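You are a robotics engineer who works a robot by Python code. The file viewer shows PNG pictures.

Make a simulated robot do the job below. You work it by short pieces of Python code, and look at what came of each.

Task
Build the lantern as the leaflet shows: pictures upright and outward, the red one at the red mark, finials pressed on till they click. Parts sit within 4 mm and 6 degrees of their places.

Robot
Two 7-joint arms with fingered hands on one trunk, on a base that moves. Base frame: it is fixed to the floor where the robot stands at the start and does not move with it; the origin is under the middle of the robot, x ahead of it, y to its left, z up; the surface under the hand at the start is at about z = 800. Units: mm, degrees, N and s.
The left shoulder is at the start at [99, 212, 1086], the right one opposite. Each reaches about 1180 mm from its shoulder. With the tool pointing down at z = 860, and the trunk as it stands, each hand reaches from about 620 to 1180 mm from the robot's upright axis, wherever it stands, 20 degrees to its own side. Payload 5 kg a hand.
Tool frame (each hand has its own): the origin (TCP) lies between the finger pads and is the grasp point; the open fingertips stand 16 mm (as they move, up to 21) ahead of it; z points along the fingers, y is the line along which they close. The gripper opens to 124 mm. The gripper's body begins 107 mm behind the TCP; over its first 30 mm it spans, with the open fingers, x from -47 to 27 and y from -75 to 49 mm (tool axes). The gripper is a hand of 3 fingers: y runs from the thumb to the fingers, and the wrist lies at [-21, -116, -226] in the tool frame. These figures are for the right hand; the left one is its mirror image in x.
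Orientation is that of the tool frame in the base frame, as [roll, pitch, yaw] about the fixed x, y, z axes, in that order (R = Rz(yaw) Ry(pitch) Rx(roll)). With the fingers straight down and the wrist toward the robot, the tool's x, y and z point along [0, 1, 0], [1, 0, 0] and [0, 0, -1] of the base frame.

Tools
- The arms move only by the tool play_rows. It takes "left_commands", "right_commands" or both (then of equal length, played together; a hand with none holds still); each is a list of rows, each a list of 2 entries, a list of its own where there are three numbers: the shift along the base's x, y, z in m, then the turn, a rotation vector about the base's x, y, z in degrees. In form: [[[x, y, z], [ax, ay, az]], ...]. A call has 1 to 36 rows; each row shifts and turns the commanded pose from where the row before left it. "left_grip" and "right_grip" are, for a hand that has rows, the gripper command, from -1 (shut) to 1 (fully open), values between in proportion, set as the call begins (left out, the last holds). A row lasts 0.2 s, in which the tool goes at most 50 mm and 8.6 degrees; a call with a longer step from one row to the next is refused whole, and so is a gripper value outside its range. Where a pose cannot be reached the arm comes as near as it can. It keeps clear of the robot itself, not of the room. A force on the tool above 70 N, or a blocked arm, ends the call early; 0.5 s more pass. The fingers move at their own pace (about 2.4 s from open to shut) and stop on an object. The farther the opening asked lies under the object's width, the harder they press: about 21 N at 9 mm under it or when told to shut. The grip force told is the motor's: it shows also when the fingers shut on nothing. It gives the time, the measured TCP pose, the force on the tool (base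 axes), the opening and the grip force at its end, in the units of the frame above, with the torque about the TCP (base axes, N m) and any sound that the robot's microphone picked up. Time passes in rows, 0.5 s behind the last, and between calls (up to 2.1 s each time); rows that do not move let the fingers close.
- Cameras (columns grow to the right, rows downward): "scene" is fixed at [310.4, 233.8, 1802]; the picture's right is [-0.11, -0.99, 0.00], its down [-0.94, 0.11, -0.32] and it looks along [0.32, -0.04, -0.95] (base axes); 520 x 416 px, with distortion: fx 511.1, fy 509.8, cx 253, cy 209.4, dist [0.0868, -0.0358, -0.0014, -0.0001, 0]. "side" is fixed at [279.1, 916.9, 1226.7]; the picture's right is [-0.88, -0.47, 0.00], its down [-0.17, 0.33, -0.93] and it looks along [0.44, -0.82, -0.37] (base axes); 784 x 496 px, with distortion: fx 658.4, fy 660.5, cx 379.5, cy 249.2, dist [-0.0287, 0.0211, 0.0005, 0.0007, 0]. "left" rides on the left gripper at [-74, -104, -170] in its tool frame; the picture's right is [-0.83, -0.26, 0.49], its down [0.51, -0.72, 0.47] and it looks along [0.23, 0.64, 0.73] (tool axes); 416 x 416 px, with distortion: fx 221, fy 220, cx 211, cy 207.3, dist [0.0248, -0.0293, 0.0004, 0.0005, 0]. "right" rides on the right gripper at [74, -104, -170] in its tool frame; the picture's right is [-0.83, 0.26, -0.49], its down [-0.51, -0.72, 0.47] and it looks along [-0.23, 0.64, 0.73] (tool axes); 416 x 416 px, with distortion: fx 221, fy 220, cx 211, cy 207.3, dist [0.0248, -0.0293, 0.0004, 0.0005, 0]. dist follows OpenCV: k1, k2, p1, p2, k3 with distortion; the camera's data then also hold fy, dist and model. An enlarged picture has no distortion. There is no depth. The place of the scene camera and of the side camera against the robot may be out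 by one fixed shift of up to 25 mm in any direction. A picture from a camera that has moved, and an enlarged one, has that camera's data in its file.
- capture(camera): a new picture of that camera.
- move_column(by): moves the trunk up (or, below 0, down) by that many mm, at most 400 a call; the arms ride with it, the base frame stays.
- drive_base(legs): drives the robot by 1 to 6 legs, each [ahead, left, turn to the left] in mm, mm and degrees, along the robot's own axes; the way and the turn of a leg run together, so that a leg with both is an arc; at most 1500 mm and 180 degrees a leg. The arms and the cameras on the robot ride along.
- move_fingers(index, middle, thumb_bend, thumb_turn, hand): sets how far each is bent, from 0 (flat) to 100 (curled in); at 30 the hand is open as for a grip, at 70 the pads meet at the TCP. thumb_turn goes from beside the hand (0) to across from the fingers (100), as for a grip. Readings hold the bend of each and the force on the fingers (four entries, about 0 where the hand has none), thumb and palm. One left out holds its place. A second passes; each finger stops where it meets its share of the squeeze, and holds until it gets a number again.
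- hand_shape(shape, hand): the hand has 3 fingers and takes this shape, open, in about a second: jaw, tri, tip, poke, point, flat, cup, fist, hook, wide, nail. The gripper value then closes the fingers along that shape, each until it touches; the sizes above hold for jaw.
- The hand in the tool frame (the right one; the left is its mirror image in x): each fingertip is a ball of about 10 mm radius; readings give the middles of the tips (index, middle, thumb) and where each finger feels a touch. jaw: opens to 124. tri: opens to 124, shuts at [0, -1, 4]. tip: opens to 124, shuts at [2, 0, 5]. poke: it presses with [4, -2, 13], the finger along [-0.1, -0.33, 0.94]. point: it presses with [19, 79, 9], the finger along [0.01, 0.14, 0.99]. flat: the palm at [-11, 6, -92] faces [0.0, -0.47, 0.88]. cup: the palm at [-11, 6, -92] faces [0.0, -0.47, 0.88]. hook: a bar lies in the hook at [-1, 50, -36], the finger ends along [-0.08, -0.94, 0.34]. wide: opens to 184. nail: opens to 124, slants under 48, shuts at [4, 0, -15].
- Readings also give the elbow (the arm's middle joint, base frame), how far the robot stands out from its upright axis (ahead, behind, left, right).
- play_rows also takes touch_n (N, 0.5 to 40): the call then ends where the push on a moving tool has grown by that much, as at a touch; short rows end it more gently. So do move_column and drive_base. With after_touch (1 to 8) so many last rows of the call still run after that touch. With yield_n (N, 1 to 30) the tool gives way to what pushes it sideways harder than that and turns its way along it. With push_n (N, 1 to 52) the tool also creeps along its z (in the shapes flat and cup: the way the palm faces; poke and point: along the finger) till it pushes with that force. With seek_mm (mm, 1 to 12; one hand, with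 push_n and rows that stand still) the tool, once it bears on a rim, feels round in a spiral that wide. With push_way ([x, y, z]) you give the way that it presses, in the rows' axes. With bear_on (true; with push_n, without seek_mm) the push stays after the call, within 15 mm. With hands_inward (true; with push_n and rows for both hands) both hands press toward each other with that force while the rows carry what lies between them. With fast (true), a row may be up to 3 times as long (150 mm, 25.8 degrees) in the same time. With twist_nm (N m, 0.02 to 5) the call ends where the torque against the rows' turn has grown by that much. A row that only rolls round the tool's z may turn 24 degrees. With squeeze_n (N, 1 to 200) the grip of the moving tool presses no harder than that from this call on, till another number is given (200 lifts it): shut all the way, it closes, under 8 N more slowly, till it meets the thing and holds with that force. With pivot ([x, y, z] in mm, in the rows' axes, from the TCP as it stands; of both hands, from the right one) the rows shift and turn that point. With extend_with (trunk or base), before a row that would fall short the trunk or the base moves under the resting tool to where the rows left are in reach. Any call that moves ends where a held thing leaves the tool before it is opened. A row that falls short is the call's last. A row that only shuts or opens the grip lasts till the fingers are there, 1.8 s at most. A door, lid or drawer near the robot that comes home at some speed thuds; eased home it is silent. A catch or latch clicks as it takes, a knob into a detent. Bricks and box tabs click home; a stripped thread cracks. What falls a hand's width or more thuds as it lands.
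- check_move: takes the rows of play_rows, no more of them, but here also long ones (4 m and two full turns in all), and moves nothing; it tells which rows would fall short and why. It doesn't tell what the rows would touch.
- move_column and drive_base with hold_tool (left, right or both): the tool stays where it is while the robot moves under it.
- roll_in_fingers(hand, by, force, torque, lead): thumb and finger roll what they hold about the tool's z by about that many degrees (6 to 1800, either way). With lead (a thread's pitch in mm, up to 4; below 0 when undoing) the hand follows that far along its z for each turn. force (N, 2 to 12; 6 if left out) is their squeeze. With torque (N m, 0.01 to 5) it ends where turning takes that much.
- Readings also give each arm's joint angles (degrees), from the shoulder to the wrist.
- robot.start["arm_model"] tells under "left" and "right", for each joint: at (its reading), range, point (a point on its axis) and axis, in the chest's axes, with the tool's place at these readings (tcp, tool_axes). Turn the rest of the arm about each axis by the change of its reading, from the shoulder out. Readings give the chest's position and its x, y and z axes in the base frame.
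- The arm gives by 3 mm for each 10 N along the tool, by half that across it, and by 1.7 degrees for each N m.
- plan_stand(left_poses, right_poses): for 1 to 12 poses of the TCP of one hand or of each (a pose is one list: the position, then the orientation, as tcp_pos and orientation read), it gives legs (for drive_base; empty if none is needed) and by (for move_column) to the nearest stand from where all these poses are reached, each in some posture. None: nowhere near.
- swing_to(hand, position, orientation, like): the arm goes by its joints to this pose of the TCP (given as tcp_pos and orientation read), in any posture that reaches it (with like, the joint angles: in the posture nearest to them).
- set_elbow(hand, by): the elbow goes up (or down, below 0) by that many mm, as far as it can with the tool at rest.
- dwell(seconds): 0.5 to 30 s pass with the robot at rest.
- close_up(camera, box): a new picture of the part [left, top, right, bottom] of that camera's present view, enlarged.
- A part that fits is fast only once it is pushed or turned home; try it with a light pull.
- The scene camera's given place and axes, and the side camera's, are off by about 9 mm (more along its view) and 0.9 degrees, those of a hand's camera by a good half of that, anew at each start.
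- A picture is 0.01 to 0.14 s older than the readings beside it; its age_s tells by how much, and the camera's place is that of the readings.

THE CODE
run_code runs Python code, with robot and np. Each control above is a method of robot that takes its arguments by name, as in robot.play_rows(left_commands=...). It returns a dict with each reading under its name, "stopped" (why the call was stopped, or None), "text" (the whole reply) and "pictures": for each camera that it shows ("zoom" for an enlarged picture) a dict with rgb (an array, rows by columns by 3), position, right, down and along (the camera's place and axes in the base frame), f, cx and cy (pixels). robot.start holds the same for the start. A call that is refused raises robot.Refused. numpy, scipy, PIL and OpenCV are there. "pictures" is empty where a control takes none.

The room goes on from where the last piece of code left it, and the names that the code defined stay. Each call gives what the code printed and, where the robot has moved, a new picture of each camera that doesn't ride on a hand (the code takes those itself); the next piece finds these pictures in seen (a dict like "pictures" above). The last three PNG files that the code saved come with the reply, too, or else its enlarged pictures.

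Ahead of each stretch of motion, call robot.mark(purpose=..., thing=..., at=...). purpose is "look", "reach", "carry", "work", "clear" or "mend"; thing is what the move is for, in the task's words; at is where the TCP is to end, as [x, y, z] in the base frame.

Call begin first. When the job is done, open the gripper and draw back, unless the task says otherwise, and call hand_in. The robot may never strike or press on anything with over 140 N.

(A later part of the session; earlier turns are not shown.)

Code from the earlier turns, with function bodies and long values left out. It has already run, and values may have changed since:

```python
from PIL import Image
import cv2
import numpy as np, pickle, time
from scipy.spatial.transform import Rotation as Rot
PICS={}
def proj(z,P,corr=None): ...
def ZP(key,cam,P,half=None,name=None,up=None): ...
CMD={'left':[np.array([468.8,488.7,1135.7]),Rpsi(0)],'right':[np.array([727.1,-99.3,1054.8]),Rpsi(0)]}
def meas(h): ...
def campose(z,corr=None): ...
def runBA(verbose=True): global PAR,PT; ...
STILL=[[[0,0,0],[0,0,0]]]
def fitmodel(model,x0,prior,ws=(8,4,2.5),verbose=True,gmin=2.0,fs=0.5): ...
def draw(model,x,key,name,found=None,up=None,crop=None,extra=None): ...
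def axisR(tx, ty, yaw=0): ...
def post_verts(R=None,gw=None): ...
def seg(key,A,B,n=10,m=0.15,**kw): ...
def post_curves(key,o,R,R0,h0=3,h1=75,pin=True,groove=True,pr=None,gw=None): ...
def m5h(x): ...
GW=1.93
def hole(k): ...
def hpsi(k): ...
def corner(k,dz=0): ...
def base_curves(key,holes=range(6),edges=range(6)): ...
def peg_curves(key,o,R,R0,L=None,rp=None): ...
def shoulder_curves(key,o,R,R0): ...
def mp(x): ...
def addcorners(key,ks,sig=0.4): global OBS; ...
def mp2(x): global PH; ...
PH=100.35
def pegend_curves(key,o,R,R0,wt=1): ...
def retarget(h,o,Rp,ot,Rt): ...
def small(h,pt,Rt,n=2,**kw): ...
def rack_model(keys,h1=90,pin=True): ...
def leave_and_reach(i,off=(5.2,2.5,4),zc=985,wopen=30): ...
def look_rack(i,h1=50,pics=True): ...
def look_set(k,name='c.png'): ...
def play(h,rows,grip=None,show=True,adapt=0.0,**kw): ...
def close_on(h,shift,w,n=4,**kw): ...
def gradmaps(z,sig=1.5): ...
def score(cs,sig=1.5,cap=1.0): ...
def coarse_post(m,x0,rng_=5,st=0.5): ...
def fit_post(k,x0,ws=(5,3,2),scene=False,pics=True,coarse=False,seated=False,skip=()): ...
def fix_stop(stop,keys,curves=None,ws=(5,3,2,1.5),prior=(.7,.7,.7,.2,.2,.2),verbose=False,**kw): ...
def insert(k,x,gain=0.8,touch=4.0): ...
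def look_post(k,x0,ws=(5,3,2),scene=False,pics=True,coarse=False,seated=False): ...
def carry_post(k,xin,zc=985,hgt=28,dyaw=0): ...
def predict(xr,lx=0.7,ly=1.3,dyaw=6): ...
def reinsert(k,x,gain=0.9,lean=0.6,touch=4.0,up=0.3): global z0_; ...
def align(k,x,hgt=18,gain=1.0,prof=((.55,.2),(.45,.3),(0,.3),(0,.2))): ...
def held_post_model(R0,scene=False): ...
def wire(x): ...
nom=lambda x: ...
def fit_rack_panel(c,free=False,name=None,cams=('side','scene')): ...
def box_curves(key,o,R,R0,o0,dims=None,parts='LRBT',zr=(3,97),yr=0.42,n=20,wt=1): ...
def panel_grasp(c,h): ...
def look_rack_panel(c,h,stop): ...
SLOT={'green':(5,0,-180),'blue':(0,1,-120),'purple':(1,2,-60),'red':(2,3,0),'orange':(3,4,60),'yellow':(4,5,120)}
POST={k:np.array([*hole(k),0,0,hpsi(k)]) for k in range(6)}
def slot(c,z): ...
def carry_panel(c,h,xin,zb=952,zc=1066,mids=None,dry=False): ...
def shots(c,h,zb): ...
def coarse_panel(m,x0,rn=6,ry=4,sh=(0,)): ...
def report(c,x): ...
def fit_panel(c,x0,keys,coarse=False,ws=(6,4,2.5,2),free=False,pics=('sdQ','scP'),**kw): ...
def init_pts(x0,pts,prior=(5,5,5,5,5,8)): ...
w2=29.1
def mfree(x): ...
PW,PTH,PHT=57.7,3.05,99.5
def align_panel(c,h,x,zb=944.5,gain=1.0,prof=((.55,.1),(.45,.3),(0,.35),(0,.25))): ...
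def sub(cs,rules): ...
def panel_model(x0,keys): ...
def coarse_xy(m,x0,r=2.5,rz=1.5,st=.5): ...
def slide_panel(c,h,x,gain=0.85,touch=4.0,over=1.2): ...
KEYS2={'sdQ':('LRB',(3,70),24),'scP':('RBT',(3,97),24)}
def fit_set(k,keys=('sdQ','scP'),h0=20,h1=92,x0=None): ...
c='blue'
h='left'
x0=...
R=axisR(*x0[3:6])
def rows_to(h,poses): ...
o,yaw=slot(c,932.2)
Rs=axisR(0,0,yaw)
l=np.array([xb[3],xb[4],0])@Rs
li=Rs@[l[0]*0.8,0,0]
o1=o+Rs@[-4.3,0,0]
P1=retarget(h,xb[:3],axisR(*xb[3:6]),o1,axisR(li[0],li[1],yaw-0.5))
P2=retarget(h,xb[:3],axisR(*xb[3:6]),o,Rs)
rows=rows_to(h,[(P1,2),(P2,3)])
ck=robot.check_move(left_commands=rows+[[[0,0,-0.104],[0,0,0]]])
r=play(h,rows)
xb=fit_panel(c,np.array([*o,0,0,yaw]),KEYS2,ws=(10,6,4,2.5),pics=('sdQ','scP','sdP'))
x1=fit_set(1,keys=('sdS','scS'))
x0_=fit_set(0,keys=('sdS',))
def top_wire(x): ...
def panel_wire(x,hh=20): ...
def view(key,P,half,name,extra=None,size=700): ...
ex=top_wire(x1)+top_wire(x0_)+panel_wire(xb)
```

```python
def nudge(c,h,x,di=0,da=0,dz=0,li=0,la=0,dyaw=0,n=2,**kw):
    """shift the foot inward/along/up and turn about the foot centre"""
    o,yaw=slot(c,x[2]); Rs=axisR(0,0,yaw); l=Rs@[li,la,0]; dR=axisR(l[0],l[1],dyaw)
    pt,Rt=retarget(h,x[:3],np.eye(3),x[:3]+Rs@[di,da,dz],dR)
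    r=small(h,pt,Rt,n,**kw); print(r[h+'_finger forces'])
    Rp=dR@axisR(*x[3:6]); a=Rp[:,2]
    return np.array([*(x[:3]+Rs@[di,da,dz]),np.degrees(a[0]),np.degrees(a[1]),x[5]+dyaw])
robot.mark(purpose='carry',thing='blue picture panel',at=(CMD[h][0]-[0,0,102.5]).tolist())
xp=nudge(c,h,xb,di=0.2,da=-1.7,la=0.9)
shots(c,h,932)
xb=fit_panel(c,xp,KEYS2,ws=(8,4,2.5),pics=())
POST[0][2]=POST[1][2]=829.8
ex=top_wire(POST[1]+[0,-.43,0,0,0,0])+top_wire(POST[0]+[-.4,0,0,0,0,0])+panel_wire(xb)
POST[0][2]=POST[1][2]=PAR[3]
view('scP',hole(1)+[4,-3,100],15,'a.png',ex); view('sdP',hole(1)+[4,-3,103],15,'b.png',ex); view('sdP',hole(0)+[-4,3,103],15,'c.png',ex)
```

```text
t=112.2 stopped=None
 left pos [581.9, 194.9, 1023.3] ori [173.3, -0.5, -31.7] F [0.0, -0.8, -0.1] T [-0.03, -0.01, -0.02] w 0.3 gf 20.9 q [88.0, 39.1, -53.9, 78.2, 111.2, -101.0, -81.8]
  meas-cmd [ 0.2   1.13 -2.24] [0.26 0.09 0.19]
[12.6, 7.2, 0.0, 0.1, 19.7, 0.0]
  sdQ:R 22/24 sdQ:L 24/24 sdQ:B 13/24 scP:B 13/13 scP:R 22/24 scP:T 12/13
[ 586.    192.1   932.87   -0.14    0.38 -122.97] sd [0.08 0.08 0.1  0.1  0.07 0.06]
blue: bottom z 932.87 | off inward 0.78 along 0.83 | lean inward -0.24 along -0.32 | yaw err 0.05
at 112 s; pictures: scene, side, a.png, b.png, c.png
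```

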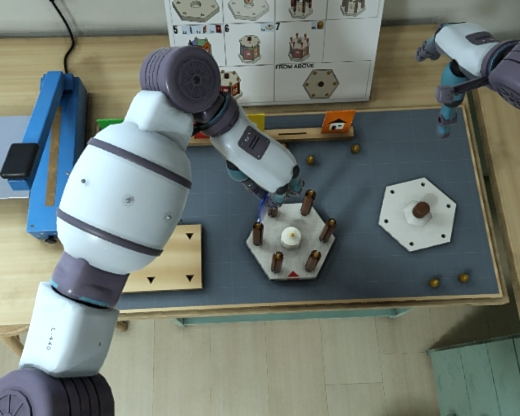

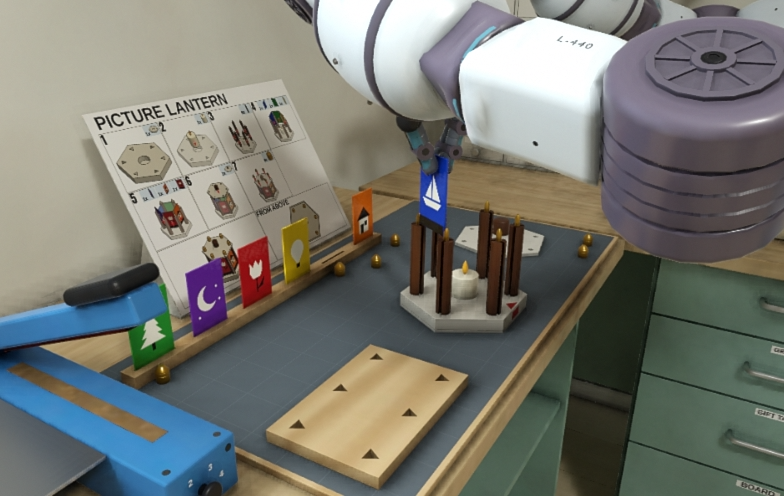

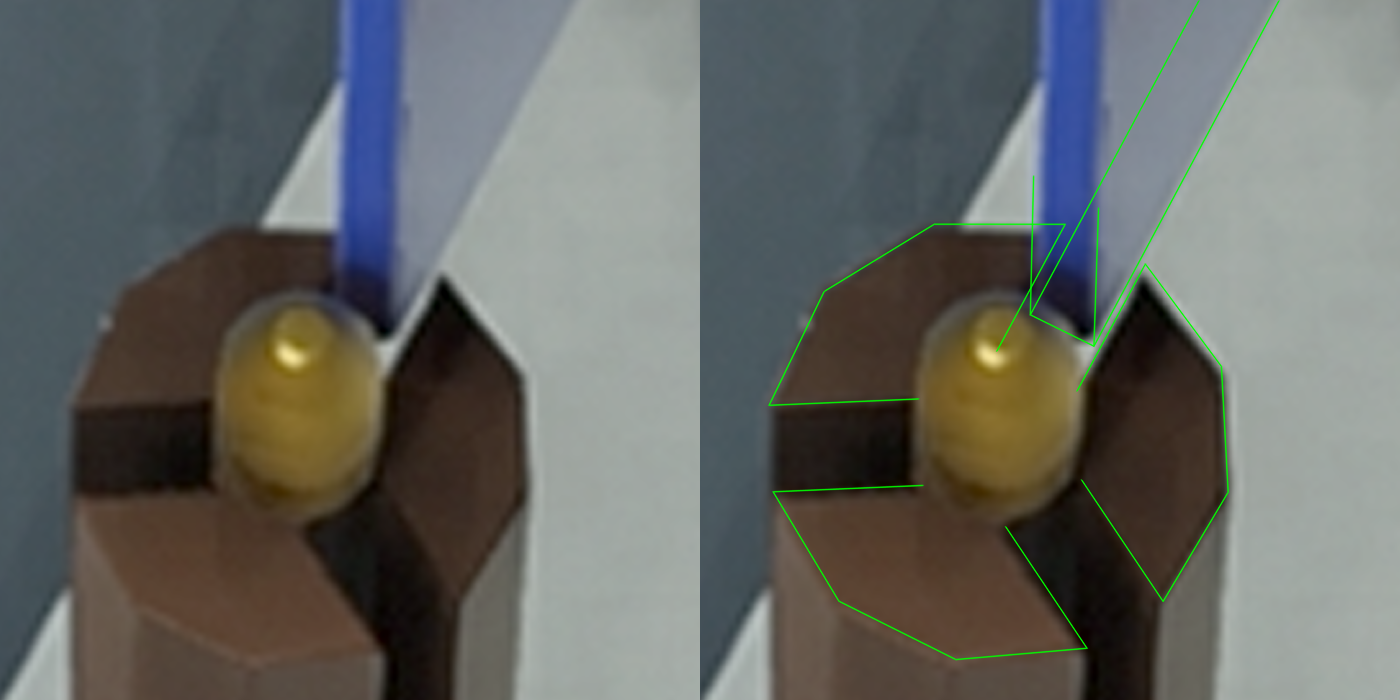

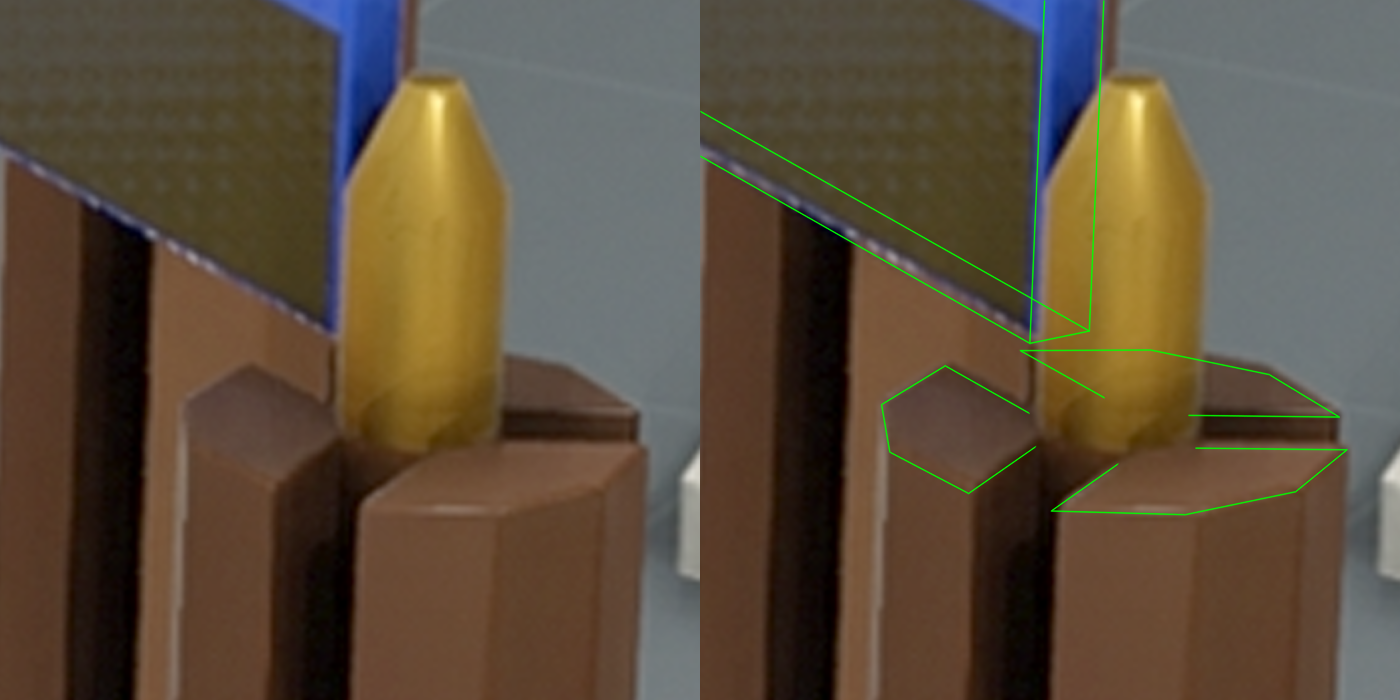

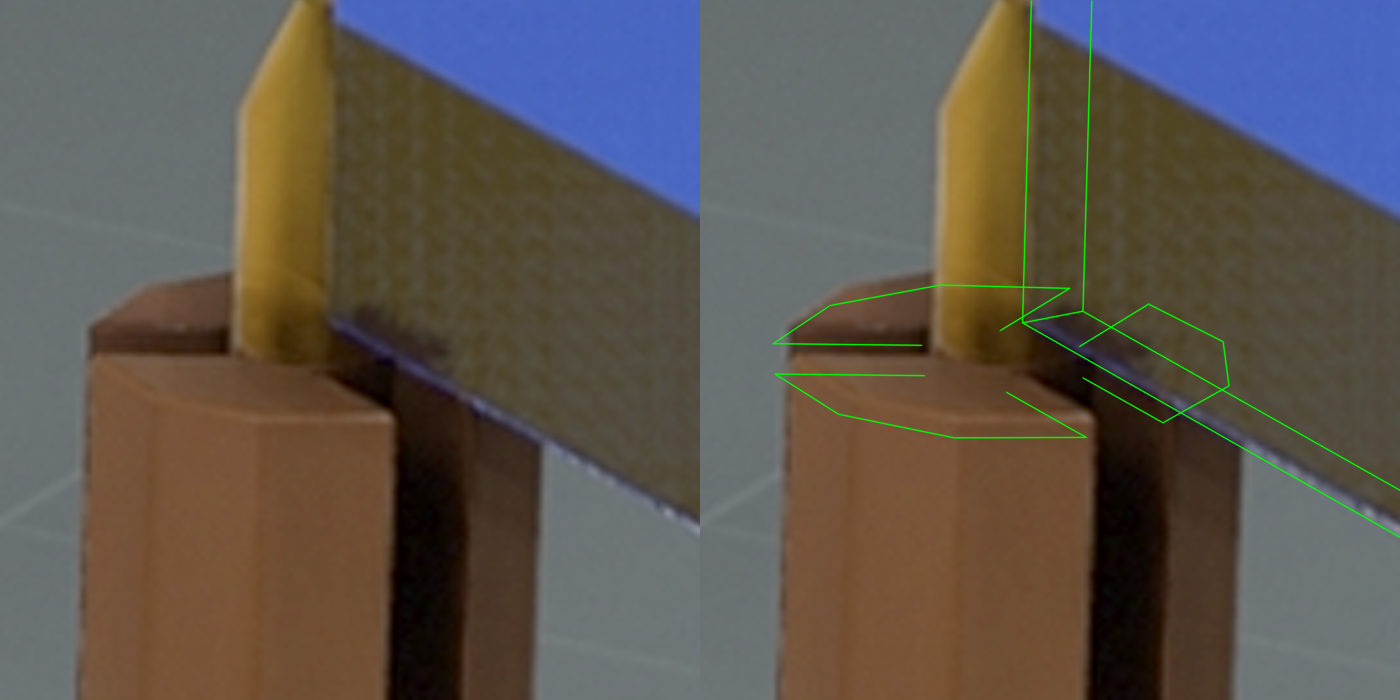

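```python
def occluded(P,cam,occ):
    """occ: ('cyl',o,axis,r,h0,h1) or ('box',o,R,lo,hi)"""
    P=np.atleast_2d(P); d=cam-P; d=d/np.linalg.norm(d,axis=1)[:,None]; bad=np.zeros(len(P),bool)
    for oc in occ:
        if oc[0]=='cyl':
            _,o,a,r,h0,h1=oc; q=P-o; qa=q@a; da=d@a; qp=q-qa[:,None]*a; dp=d-da[:,None]*a
            A=(dp*dp).sum(1); Bq=(qp*dp).sum(1); C=(qp*qp).sum(1)-r*r; D=Bq*Bq-A*C; s=np.sqrt(np.maximum(D,0))
            t0=np.maximum((-Bq-s)/A,0.3); t1=(-Bq+s)/A; ta=(h0-qa)/da; tb=(h1-qa)/da
            bad|=(D>0)&(np.maximum(t0,np.minimum(ta,tb))<np.minimum(t1,np.maximum(ta,tb)))
        elif oc[0]=='sph':
            _,o,r=oc; q=o-P; t=(q*d).sum(1); bad|=(t>0)&(np.linalg.norm(q-t[:,None]*d,axis=1)<r)
        else:
            _,o,R,lo,hi=oc; q=(P-o)@R; e=d@R; ta=(np.array(lo)-q)/e; tb=(np.array(hi)-q)/e
            bad|=np.maximum(np.minimum(ta,tb).max(1),0.3)<np.maximum(ta,tb).min(1)
    return bad
def occ_post(x,m=0.4,body=True):
    a=axisR(*x[3:6])[:,2]; return ([('cyl',x[:3],a,9.9+m,0,PH+m)] if body else [])+[('cyl',x[:3],a,3.4+m,PH,PH+15)]
def occ_panel(x,m=0.5): return [('box',x[:3],axisR(*x[3:6]),[-1.5-m,-29-m,-m],[1.5+m,29+m,PHT+m])]
def top_curves(key,o,R,ph=None,ins=0.15):
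    ang,V=post_verts(); T=o+R@[0,0,(ph or PH)-ins]; out=[]
    for j in range(3):
        a0=np.radians(120*j); a1=np.radians(120*(j+1))
        i0=3.6*np.array([np.cos(a0),np.sin(a0),0])+GW*np.array([-np.sin(a0),np.cos(a0),0]); i1=3.6*np.array([np.cos(a1),np.sin(a1),0])-GW*np.array([-np.sin(a1),np.cos(a1),0])
        W=[i0]+[V[4*j+i]*0.99 for i in range(4)]+[i1]
        for i in range(5): out.append(seg(key,T+R@W[i],T+R@W[i+1],6,0.2,nm='t%d%d'%(j,i),along=1,ws=0.7))
    return out
def masked(model,x0,occf):
    ms=[~occluded(cc['P'],campose(PICS[cc['key']])[0],occf(cc)) for cc in model(x0)]
    def m(x):
        out=[]
        for cc,k in zip(model(x),ms):
            if k.sum()>=2: cc['P']=cc['P'][k]; cc['T']=cc['T'][k]; out.append(cc)
        return out
    return m
def post_model(k,keys,x0,occ,hr=None,ph=None):
    R0=axisR(0,0,hpsi(k))
    def m(x):
        R=axisR(*x[3:6]); out=[]
        for kk in keys:
            h0,h1=(hr or {}).get(kk,(8,96))
            out+=[cc for cc in post_curves(kk,x[:3],R,R0,h0=h0,h1=h1,pin=h1>90) if not cc['nm'].startswith('arc')]
            if h1>90: out+=top_curves(kk,x[:3],R,ph)
        return out
    others=sum([occ_post(POST[j]) for j in range(6) if j!=k],[])+occ
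    return masked(m,x0,lambda cc: others+(occ_post(x0,body=False) if cc['nm'][0]=='t' else []))
def fit_post2(k,keys,occ=[],hr=None,x0=None,zsd=0.02,ws=(7,4,2.5,2),show=True):
    x0=POST[k] if x0 is None else x0
    m=post_model(k,keys,x0,occ,hr); x,sd,f=fitmodel(m,x0,[.3,.3,zsd,2,2,3],ws=ws,verbose=False)
    top=x[:3]+axisR(*x[3:6])@[0,0,PH]-hole(k)-[0,0,PH]
    if show: print('post',k,'foot',x[:3]-hole(k),'top',top,'yaw err %.1f'%(x[5]-hpsi(k)),'sd lean',sd[3:5])
    return x,m
ZP('sdS','side',[575,165,885],half=75); ZP('scS','scene',[555,145,885],half=54)
FP={}
for k in (1,2,3,4):
    FP[k],m=fit_post2(k,('sdS','scS'),occ_panel(xb),zsd=1.0)
mm=lambda x: sum([post_model(k,('sdS','scS'),FP[k],occ_panel(xb))(FP[k]) for k in FP],[])
draw(mm,None,'sdS','a.png'); draw(mm,None,'scS','b.png')
```

```text
post 1 foot [ 0.04 -0.59  1.07] top [-0.16 -0.3   1.07] yaw err 0.3 sd lean [0.04 0.05]
post 2 foot [-0.35  0.43  1.22] top [0.01 0.09 1.22] yaw err -0.1 sd lean [0.04 0.05]
post 3 foot [-0.05  0.04  1.19] top [-0.13  0.12  1.19] yaw err 0.2 sd lean [0.04 0.07]
post 4 foot [-0.18  0.04  1.27] top [-0.12  0.13  1.27] yaw err -0.6 sd lean [0.05 0.07]
at 112 s; pictures: a.png, b.png
```

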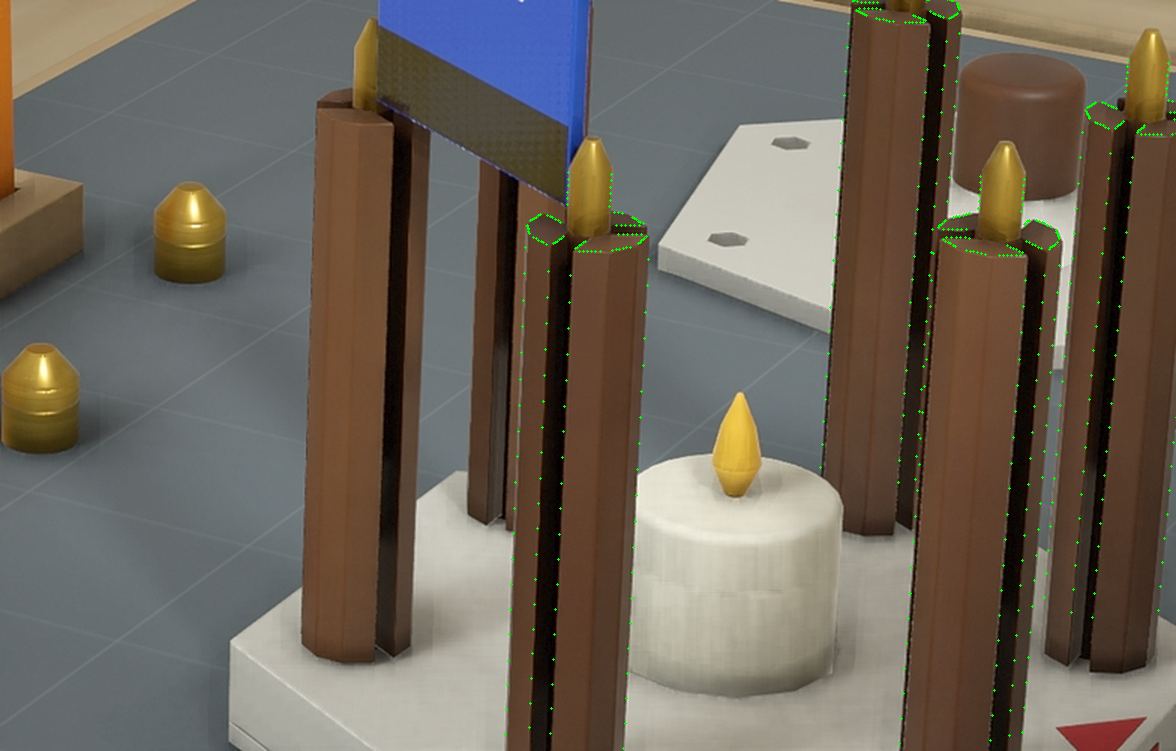

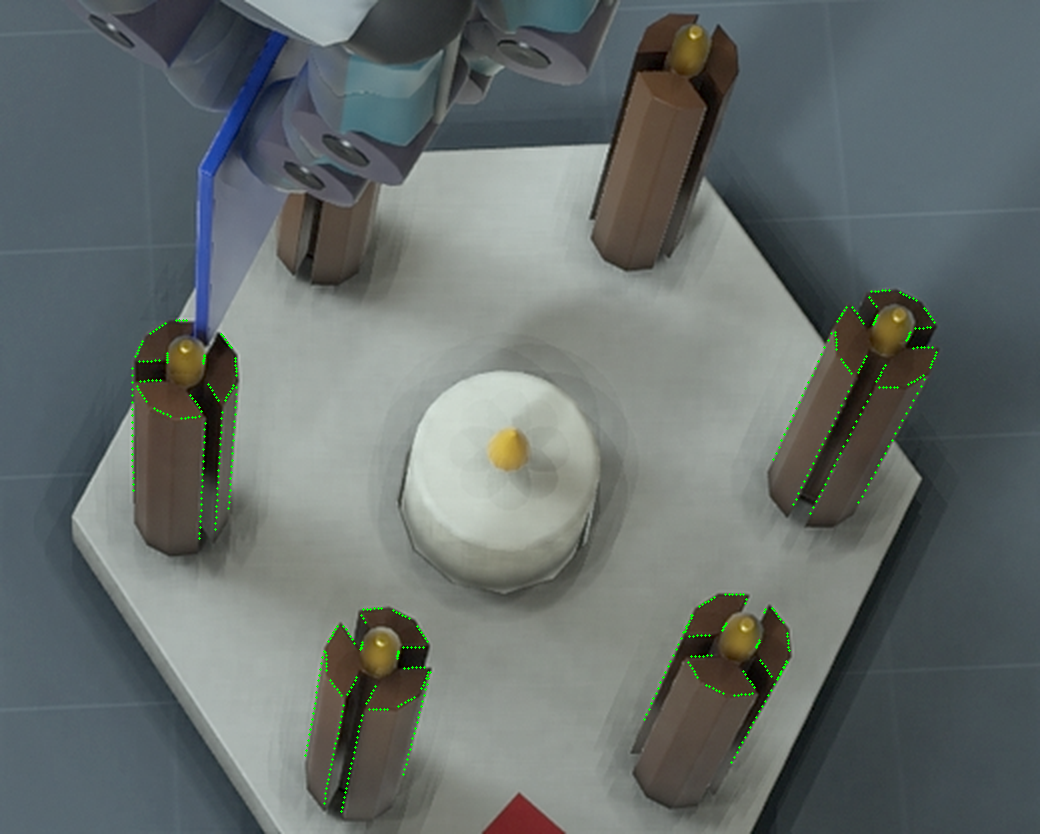

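```python
PH=101.55
for k in (1,2,3,4): FP[k],m=fit_post2(k,('sdS','scS'),occ_panel(xb))
FP[5],m=fit_post2(5,('sdS','scS'),occ_panel(xb))
FP[0],m0=fit_post2(0,('sdS','sdP','scS'),occ_panel(xb),hr={'scS':(2,22),'sdP':(60,96)},x0=POST[0]+[-.5,0,0,0,-.5,0])
def pan_curves(key,o,R,R0,o0,zr=(3,70),n=20,band=True,top=False,endface=True,W=57.7):
    T=3.0; c_=(campose(PICS[key])[0]-o0)@R0; out=[]; sx=1 if c_[0]>0 else -1; sy=1 if c_[1]>0 else -1; i=.1
    L=lambda a,b,z:o+R@[a*(T/2-i),b*(W/2-i),z]
    face=abs(c_[0])>1.5; end=abs(c_[1])>29
    if end:
        out.append(seg(key,L(-sx,sy,zr[0]),L(-sx,sy,zr[1]),n,0,nm='Nb'))
        if endface: out.append(seg(key,L(sx,sy,zr[0]),L(sx,sy,zr[1]),n,0,nm='Nf',ws=.6,wt=.6))
    else: out.append(seg(key,L(sx,sy,zr[0]),L(sx,sy,zr[1]),n,0,nm='Nf'))
    out.append(seg(key,L(sx,-sy,zr[0]),L(sx,-sy,zr[1]),n,0,nm='F'))
    out.append(seg(key,L(sx,-.93,.1),L(sx,.93,.1),n+8,0,nm='B'))
    if top:
        out.append(seg(key,L(-sx,-.93,PHT-.1),L(-sx,.93,PHT-.1),n,0,nm='Tb')); out.append(seg(key,L(sx,-.93,PHT-.1),L(sx,.93,PHT-.1),n,0,nm='Tf',ws=.6,wt=.6))
    return out
def ends(c,x,P=None):
    P=P or FP; a,b,_=SLOT[c]; R=axisR(*x[3:6]); o,yaw=slot(c,x[2]); Rs=axisR(0,0,yaw); out=[]
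    for k in (a,b):
        T=P[k][:3]+axisR(*P[k][3:6])@[0,0,PH]; s=np.sign(((T-x[:3])@Rs)[1]); E=x[:3]+R@[0,s*25.5,0]; Gp=T-Rs@[0,s*7.5,0]
        e=(E-Gp)@Rs; out.append(e); print('   post %d (%s): panel end inward %.2f | gap to pin %.2f | over top %.2f'%(k,'L' if s>0 else 'R',e[0],-s*e[1]+7.5-3.35-3.4,e[2]))
    return np.array(out)
ends(c,xb)
ex=top_wire(FP[1])+top_wire(FP[0])+panel_wire(xb)
view('scP',hole(1)+[4,-3,100],15,'a.png',ex); view('sdP',hole(1)+[4,-3,103],15,'b.png',ex); view('sdP',hole(0)+[-4,3,103],15,'c.png',ex)
```

```text
post 1 foot [ 0.04 -0.6  -0.12] top [-0.16 -0.29 -0.12] yaw err 0.4 sd lean [0.04 0.05]
post 2 foot [-0.35  0.44  0.01] top [0.01 0.08 0.01] yaw err -0.1 sd lean [0.04 0.05]
post 3 foot [-0.02  0.02 -0.  ] top [-0.13  0.13 -0.  ] yaw err 0.2 sd lean [0.04 0.06]
post 4 foot [-0.18  0.06  0.01] top [-0.11  0.09  0.01] yaw err -0.5 sd lean [0.05 0.06]
post 5 foot [ 0.26 -0.25 -0.  ] top [ 0.03  0.04 -0.  ] yaw err -0.2 sd lean [0.05 0.06]
post 0 foot [-0.56  0.3   0.  ] top [-0.43 -1.29 -0.01] yaw err -0.9 sd lean [0.05 0.05]
   post 0 (L): panel end inward -0.56 | gap to pin 0.33 | over top 2.27
   post 1 (R): panel end inward 0.48 | gap to pin 1.62 | over top 2.09
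at 112 s; pictures: a.png, b.png, c.png
```

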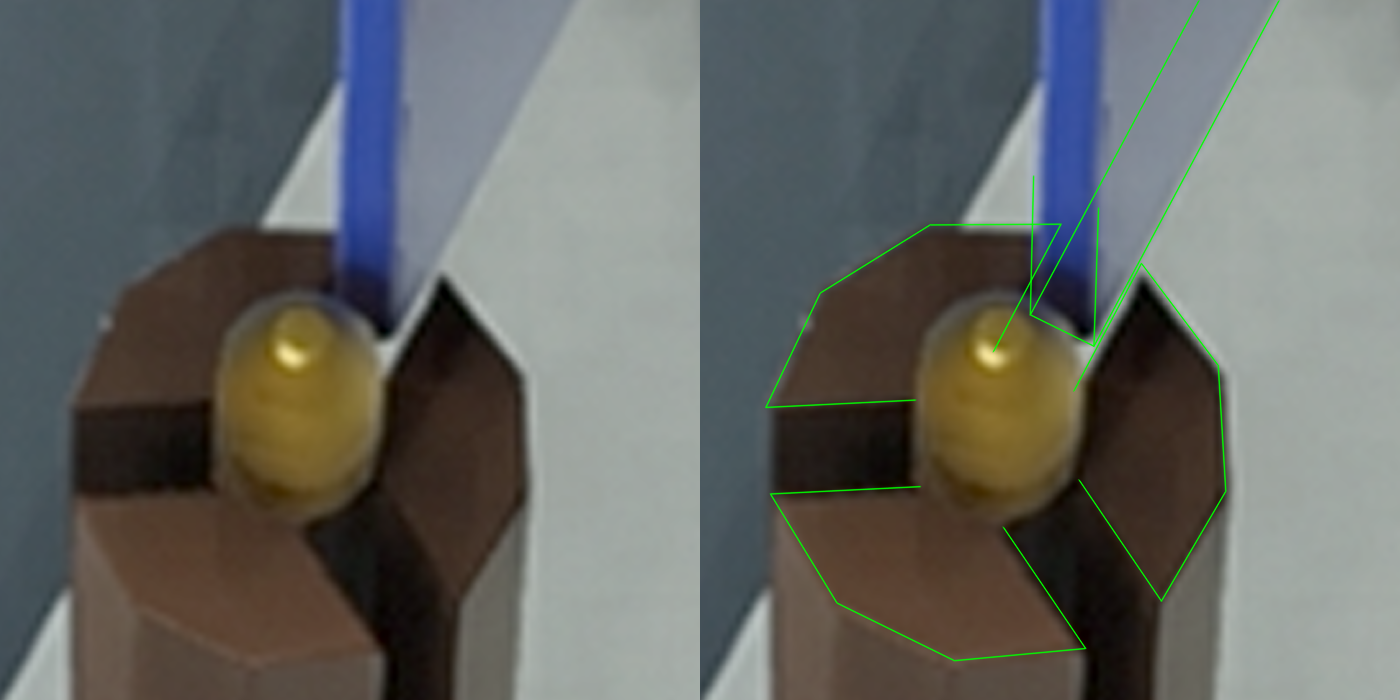

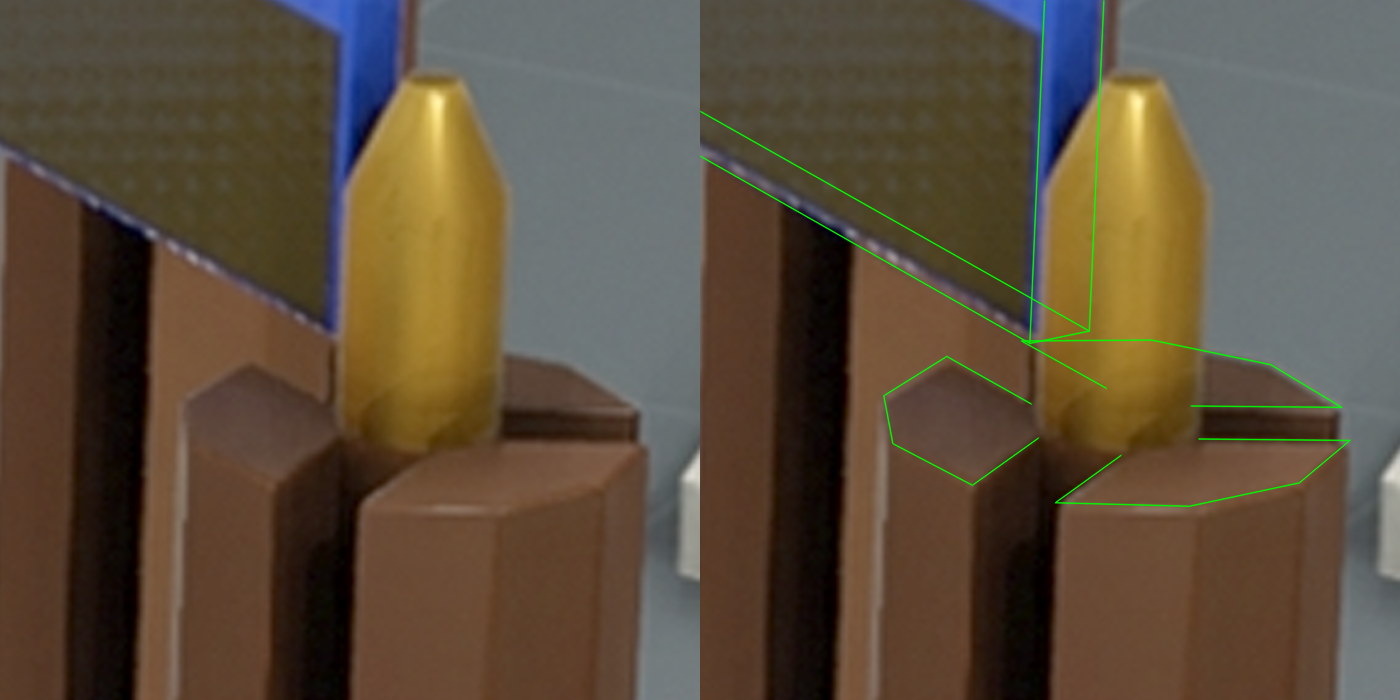

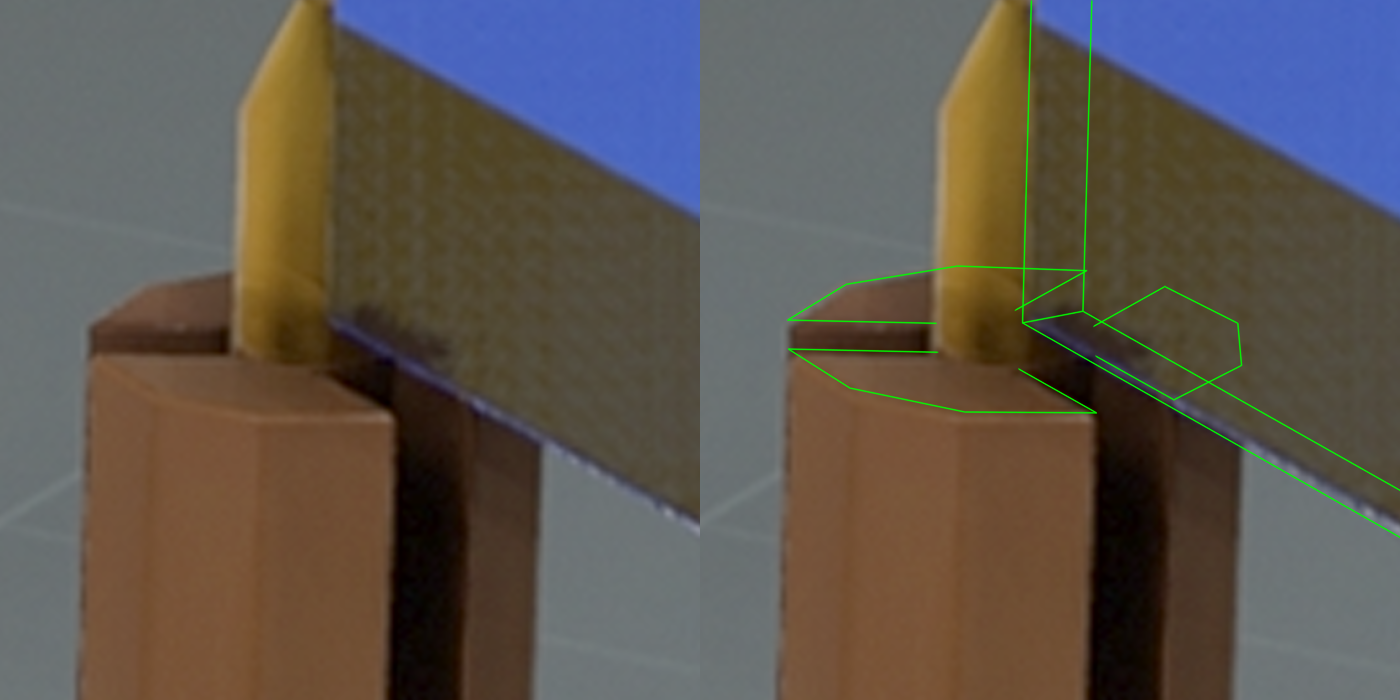

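```python
def check_blue(xp,pics=True):
    global xb
    shots(c,h,932); ZP('sdS','side',[575,165,885],half=75); ZP('scS','scene',[555,145,885],half=54)
    xb=fit_panel(c,xp,KEYS2,ws=(8,4,2.5),pics=())
    FP[1],m=fit_post2(1,('sdS','scS'),occ_panel(xb),x0=FP[1])
    FP[0],m0=fit_post2(0,('sdS','sdP','scS'),occ_panel(xb),hr={'scS':(2,22),'sdP':(60,96)},x0=FP[0])
    e=ends(c,xb); ex=top_wire(FP[1])+top_wire(FP[0])+panel_wire(xb)
    view('scP',hole(1)+[4,-3,100],15,'a.png',ex,500); view('sdP',hole(1)+[4,-3,103],15,'b.png',ex,500); view('sdP',hole(0)+[-4,3,103],15,'c.png',ex,500)
    Image.fromarray(np.vstack([np.asarray(Image.open(n)) for n in ('a.png','b.png','c.png')])).save('d.png')
    import os
    for n in ('a.png','b.png','c.png'): os.remove(n)
    return e
xp=nudge(c,h,xb,di=-0.4,da=-0.85,dz=-0.9,n=2)
e=check_blue(xp)
```

```text
t=112.7 stopped=None
 left pos [581.3, 195.0, 1023.1] ori [173.4, -0.5, -31.8] F [0.3, -0.3, -0.4] T [0.01, -0.01, 0.01] w 0.3 gf 21.4 q [87.9, 39.3, -53.9, 78.4, 111.3, -101.0, -81.7]
  meas-cmd [ 0.1   0.43 -1.54] [0.35 0.03 0.09]
[12.6, 7.1, 0.0, 0.0, 19.7, 0.0]
  sdQ:R 20/24 sdQ:L 22/24 sdQ:B 15/24 scP:B 11/13 scP:R 24/24 scP:T 13/13
[ 585.14  193.06  932.31   -0.27    0.39 -122.99] sd [0.09 0.08 0.07 0.09 0.07 0.06]
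blue: bottom z 932.31 | off inward 0.45 along -0.41 | lean inward -0.18 along -0.44 | yaw err 0.03
post 1 foot [ 0.04 -0.6  -0.11] top [-0.21 -0.13 -0.11] yaw err 0.4 sd lean [0.03 0.05]
post 0 foot [-0.52  0.43 -0.  ] top [-0.4   0.27 -0.  ] yaw err -0.9 sd lean [0.05 0.05]
   post 0 (L): panel end inward 0.44 | gap to pin 0.75 | over top 1.75
   post 1 (R): panel end inward 0.24 | gap to pin 0.51 | over top 1.46
at 113 s; pictures: scene, side, d.png
```

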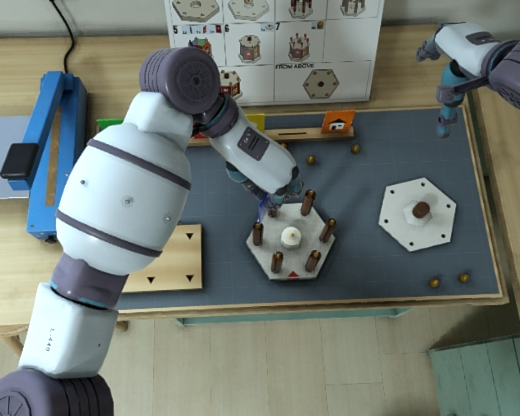

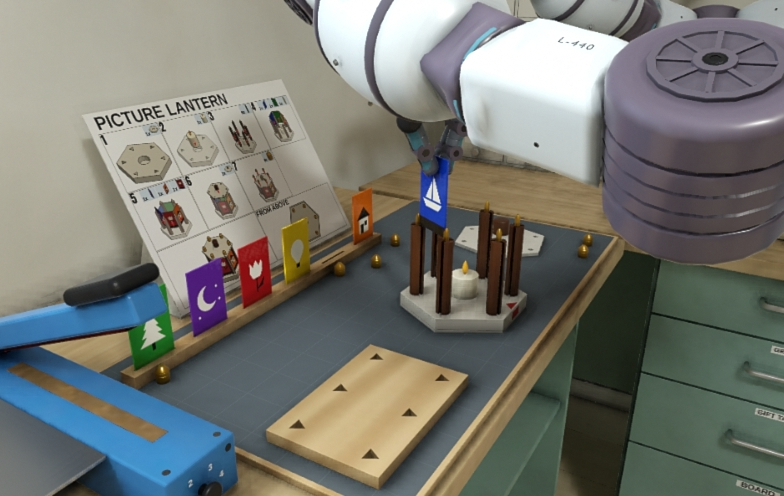

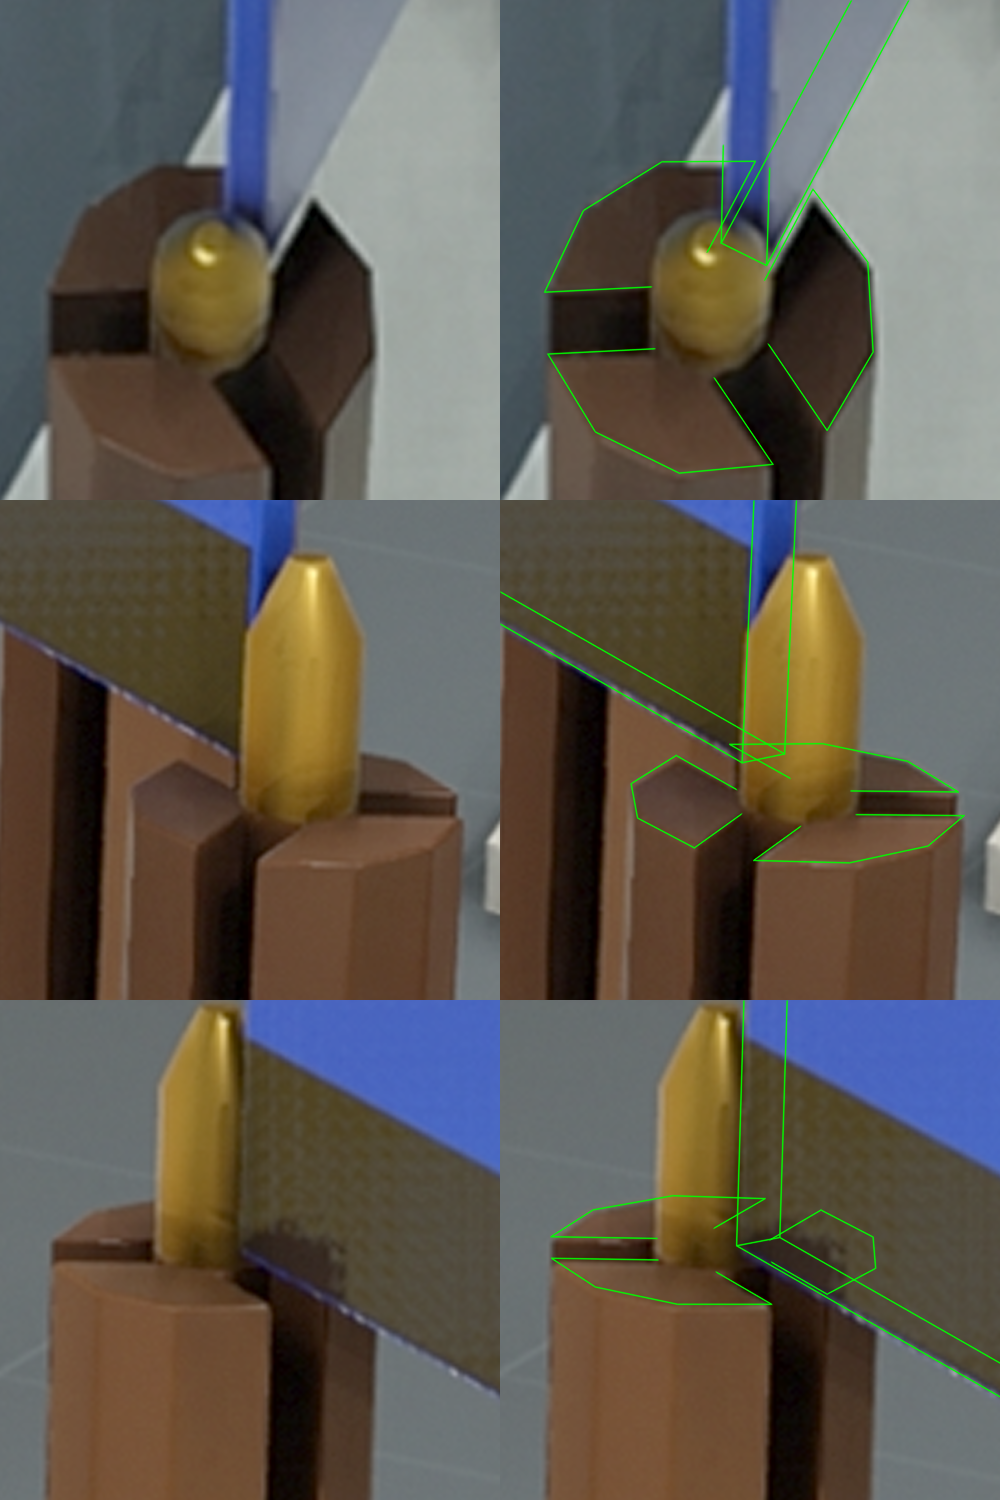

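```python
def enter(c,h,x,di=0,da=0,depth=3.8,step=0.6,touch=2.0,dyaw=0):
    o,yaw=slot(c,x[2]); Rs=axisR(0,0,yaw); d=Rs@[di,da,0]; n=int(np.ceil((depth-0.4)/step))
    pt,Rt=retarget(h,x[:3],np.eye(3),x[:3]+d,axisR(0,0,dyaw)); d=pt-CMD[h][0]
    rows=[[[d[0]/1000,d[1]/1000,-0.0004],[0,0,float(dyaw)]]]+[[[0,0,-(depth-0.4)/n/1000],[0,0,0]]]*n+STILL*2
    p0=CMD[h][0].copy(); r=play(h,rows,touch_n=touch); print(r[h+'_finger forces'],r['text'][:0])
    return x+np.r_[Rs@[di,da,0]+[0,0,CMD[h][0][2]-p0[2]],0,0,dyaw]
xp=enter(c,h,xb,di=-0.3,da=0.1)
e=check_blue(xp)
```

```text
t=114.7 stopped=None
 left pos [581.2, 195.9, 1018.5] ori [173.2, -0.5, -31.7] F [0.4, 0.1, -0.4] T [0.01, -0.02, -0.01] w 0.3 gf 21.1 q [87.6, 39.2, -53.9, 78.2, 111.0, -100.9, -82.1]
  meas-cmd [-0.25  1.13 -2.34] [0.18 0.14 0.19]
[12.5, 7.1, 0.0, 0.0, 19.7, 0.0] 
  sdQ:R 22/24 sdQ:L 23/24 sdQ:B 15/24 scP:B 12/13 scP:R 24/24 scP:T 12/13
[ 585.18  193.8   927.41   -0.25    0.42 -122.92] sd [0.1  0.08 0.07 0.11 0.07 0.06]
blue: bottom z 927.41 | off inward -0.20 along -0.79 | lean inward -0.22 along -0.43 | yaw err 0.11
post 1 foot [ 0.01 -0.49 -0.11] top [-0.3   0.33 -0.11] yaw err 0.3 sd lean [0.03 0.05]
post 0 foot [-0.57  0.5  -0.01] top [-0.33  0.32 -0.01] yaw err -0.9 sd lean [0.05 0.06]
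   post 0 (L): panel end inward -0.16 | gap to pin 1.15 | over top -3.15
   post 1 (R): panel end inward -0.04 | gap to pin 0.46 | over top -3.43
at 115 s; pictures: scene, side, d.png
```

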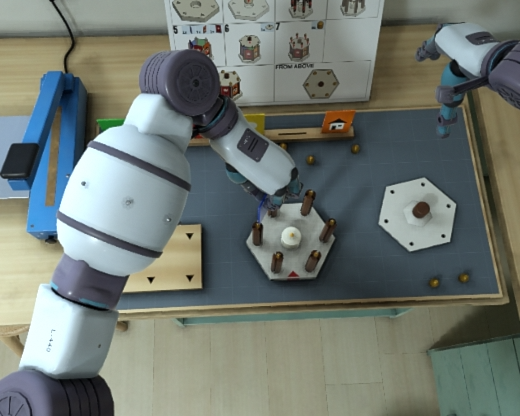

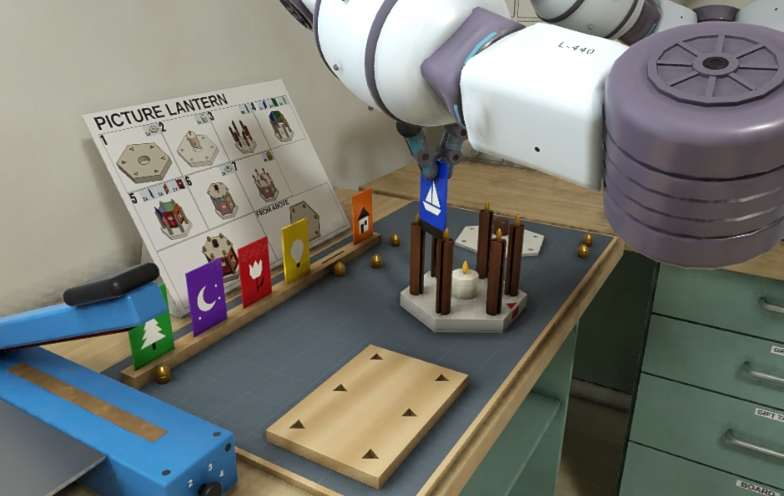

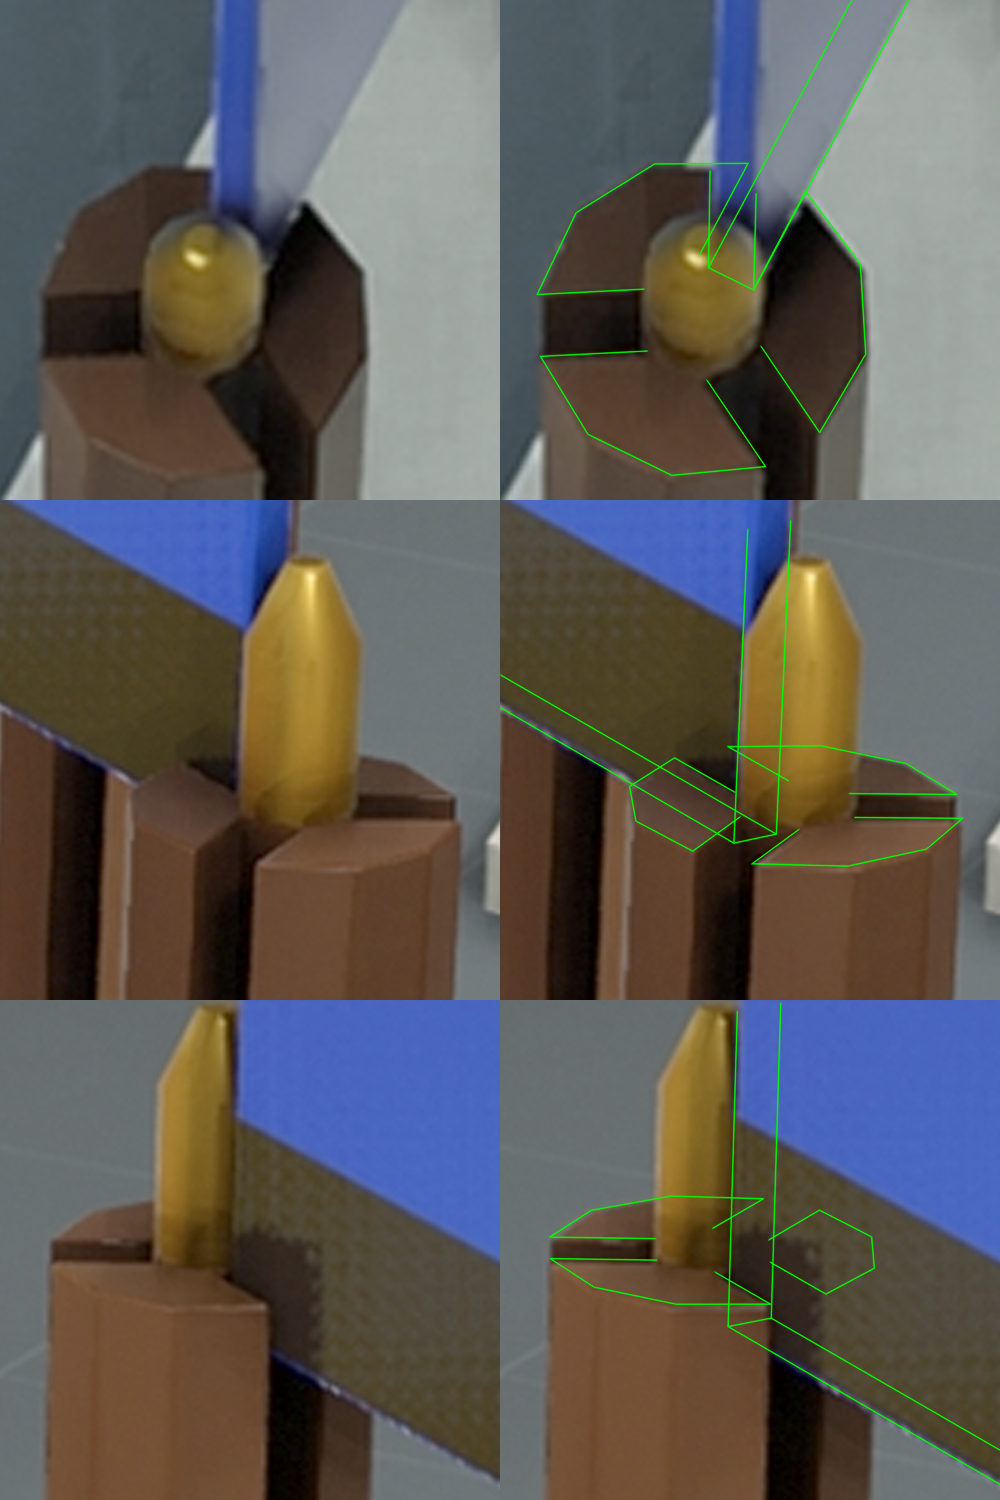

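```python
def slide(c,h,x,di=0,da=0,li=0,la=0,over=0.6,touch=4.0):
    o,yaw=slot(c,x[2]); Rs=axisR(0,0,yaw); l=Rs@[li,la,0]; dR=axisR(l[0],l[1],0)
    pt,Rt=retarget(h,x[:3],np.eye(3),x[:3]+Rs@[di,da,0],dR); d=pt-CMD[h][0]; w=Rot.from_matrix(dR).as_rotvec(degrees=True)
    dist=x[2]-PAR[3]+over; tail=[3,2,1.2,0.8,0.6]; n=int(np.ceil((dist-sum(tail))/5)); s=(dist-sum(tail))/n
    rows=[[[d[0]/8000*(i<8),d[1]/8000*(i<8),-s/1000],(w/8*(i<8)).tolist()] for i in range(n)]+[[[0,0,-t/1000],[0,0,0]] for t in tail]+STILL*2
    z0=CMD[h][0][2]; m0=meas(h)[0][2]; r=play(h,rows,touch_n=touch); print(r[h+'_finger forces'],'foot over base by cmd %.1f by reading %.1f'%(x[2]-(z0-CMD[h][0][2])-PAR[3],x[2]-(m0-meas(h)[0][2])-PAR[3]))
    o,yaw=slot(c,PAR[3]); ZP('sdQ','side',o+[0,0,60],half=90,name='a.png'); ZP('scP','scene',o+[0,0,70],name='b.png')
    return r
r=slide(c,h,xb,di=0.2,da=0.5,la=0.3,li=0.15)
```

```text
t=120.1 stopped=None
 left pos [582.3, 194.7, 920.5] ori [173.4, -0.6, -31.8] F [0.6, 0.2, 2.1] T [0.03, -0.01, -0.02] w 0.3 gf 21.9 q [81.9, 38.0, -55.6, 74.9, 107.1, -96.7, -88.7]
  meas-cmd [ 0.26  0.85 -1.54] [ 0.01 -0.22  0.09]
[13.0, 7.6, 0.0, 0.1, 20.8, 0.0] foot over base by cmd -0.6 by reading 0.2
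at 120 s; pictures: scene, side, a.png, b.png
```

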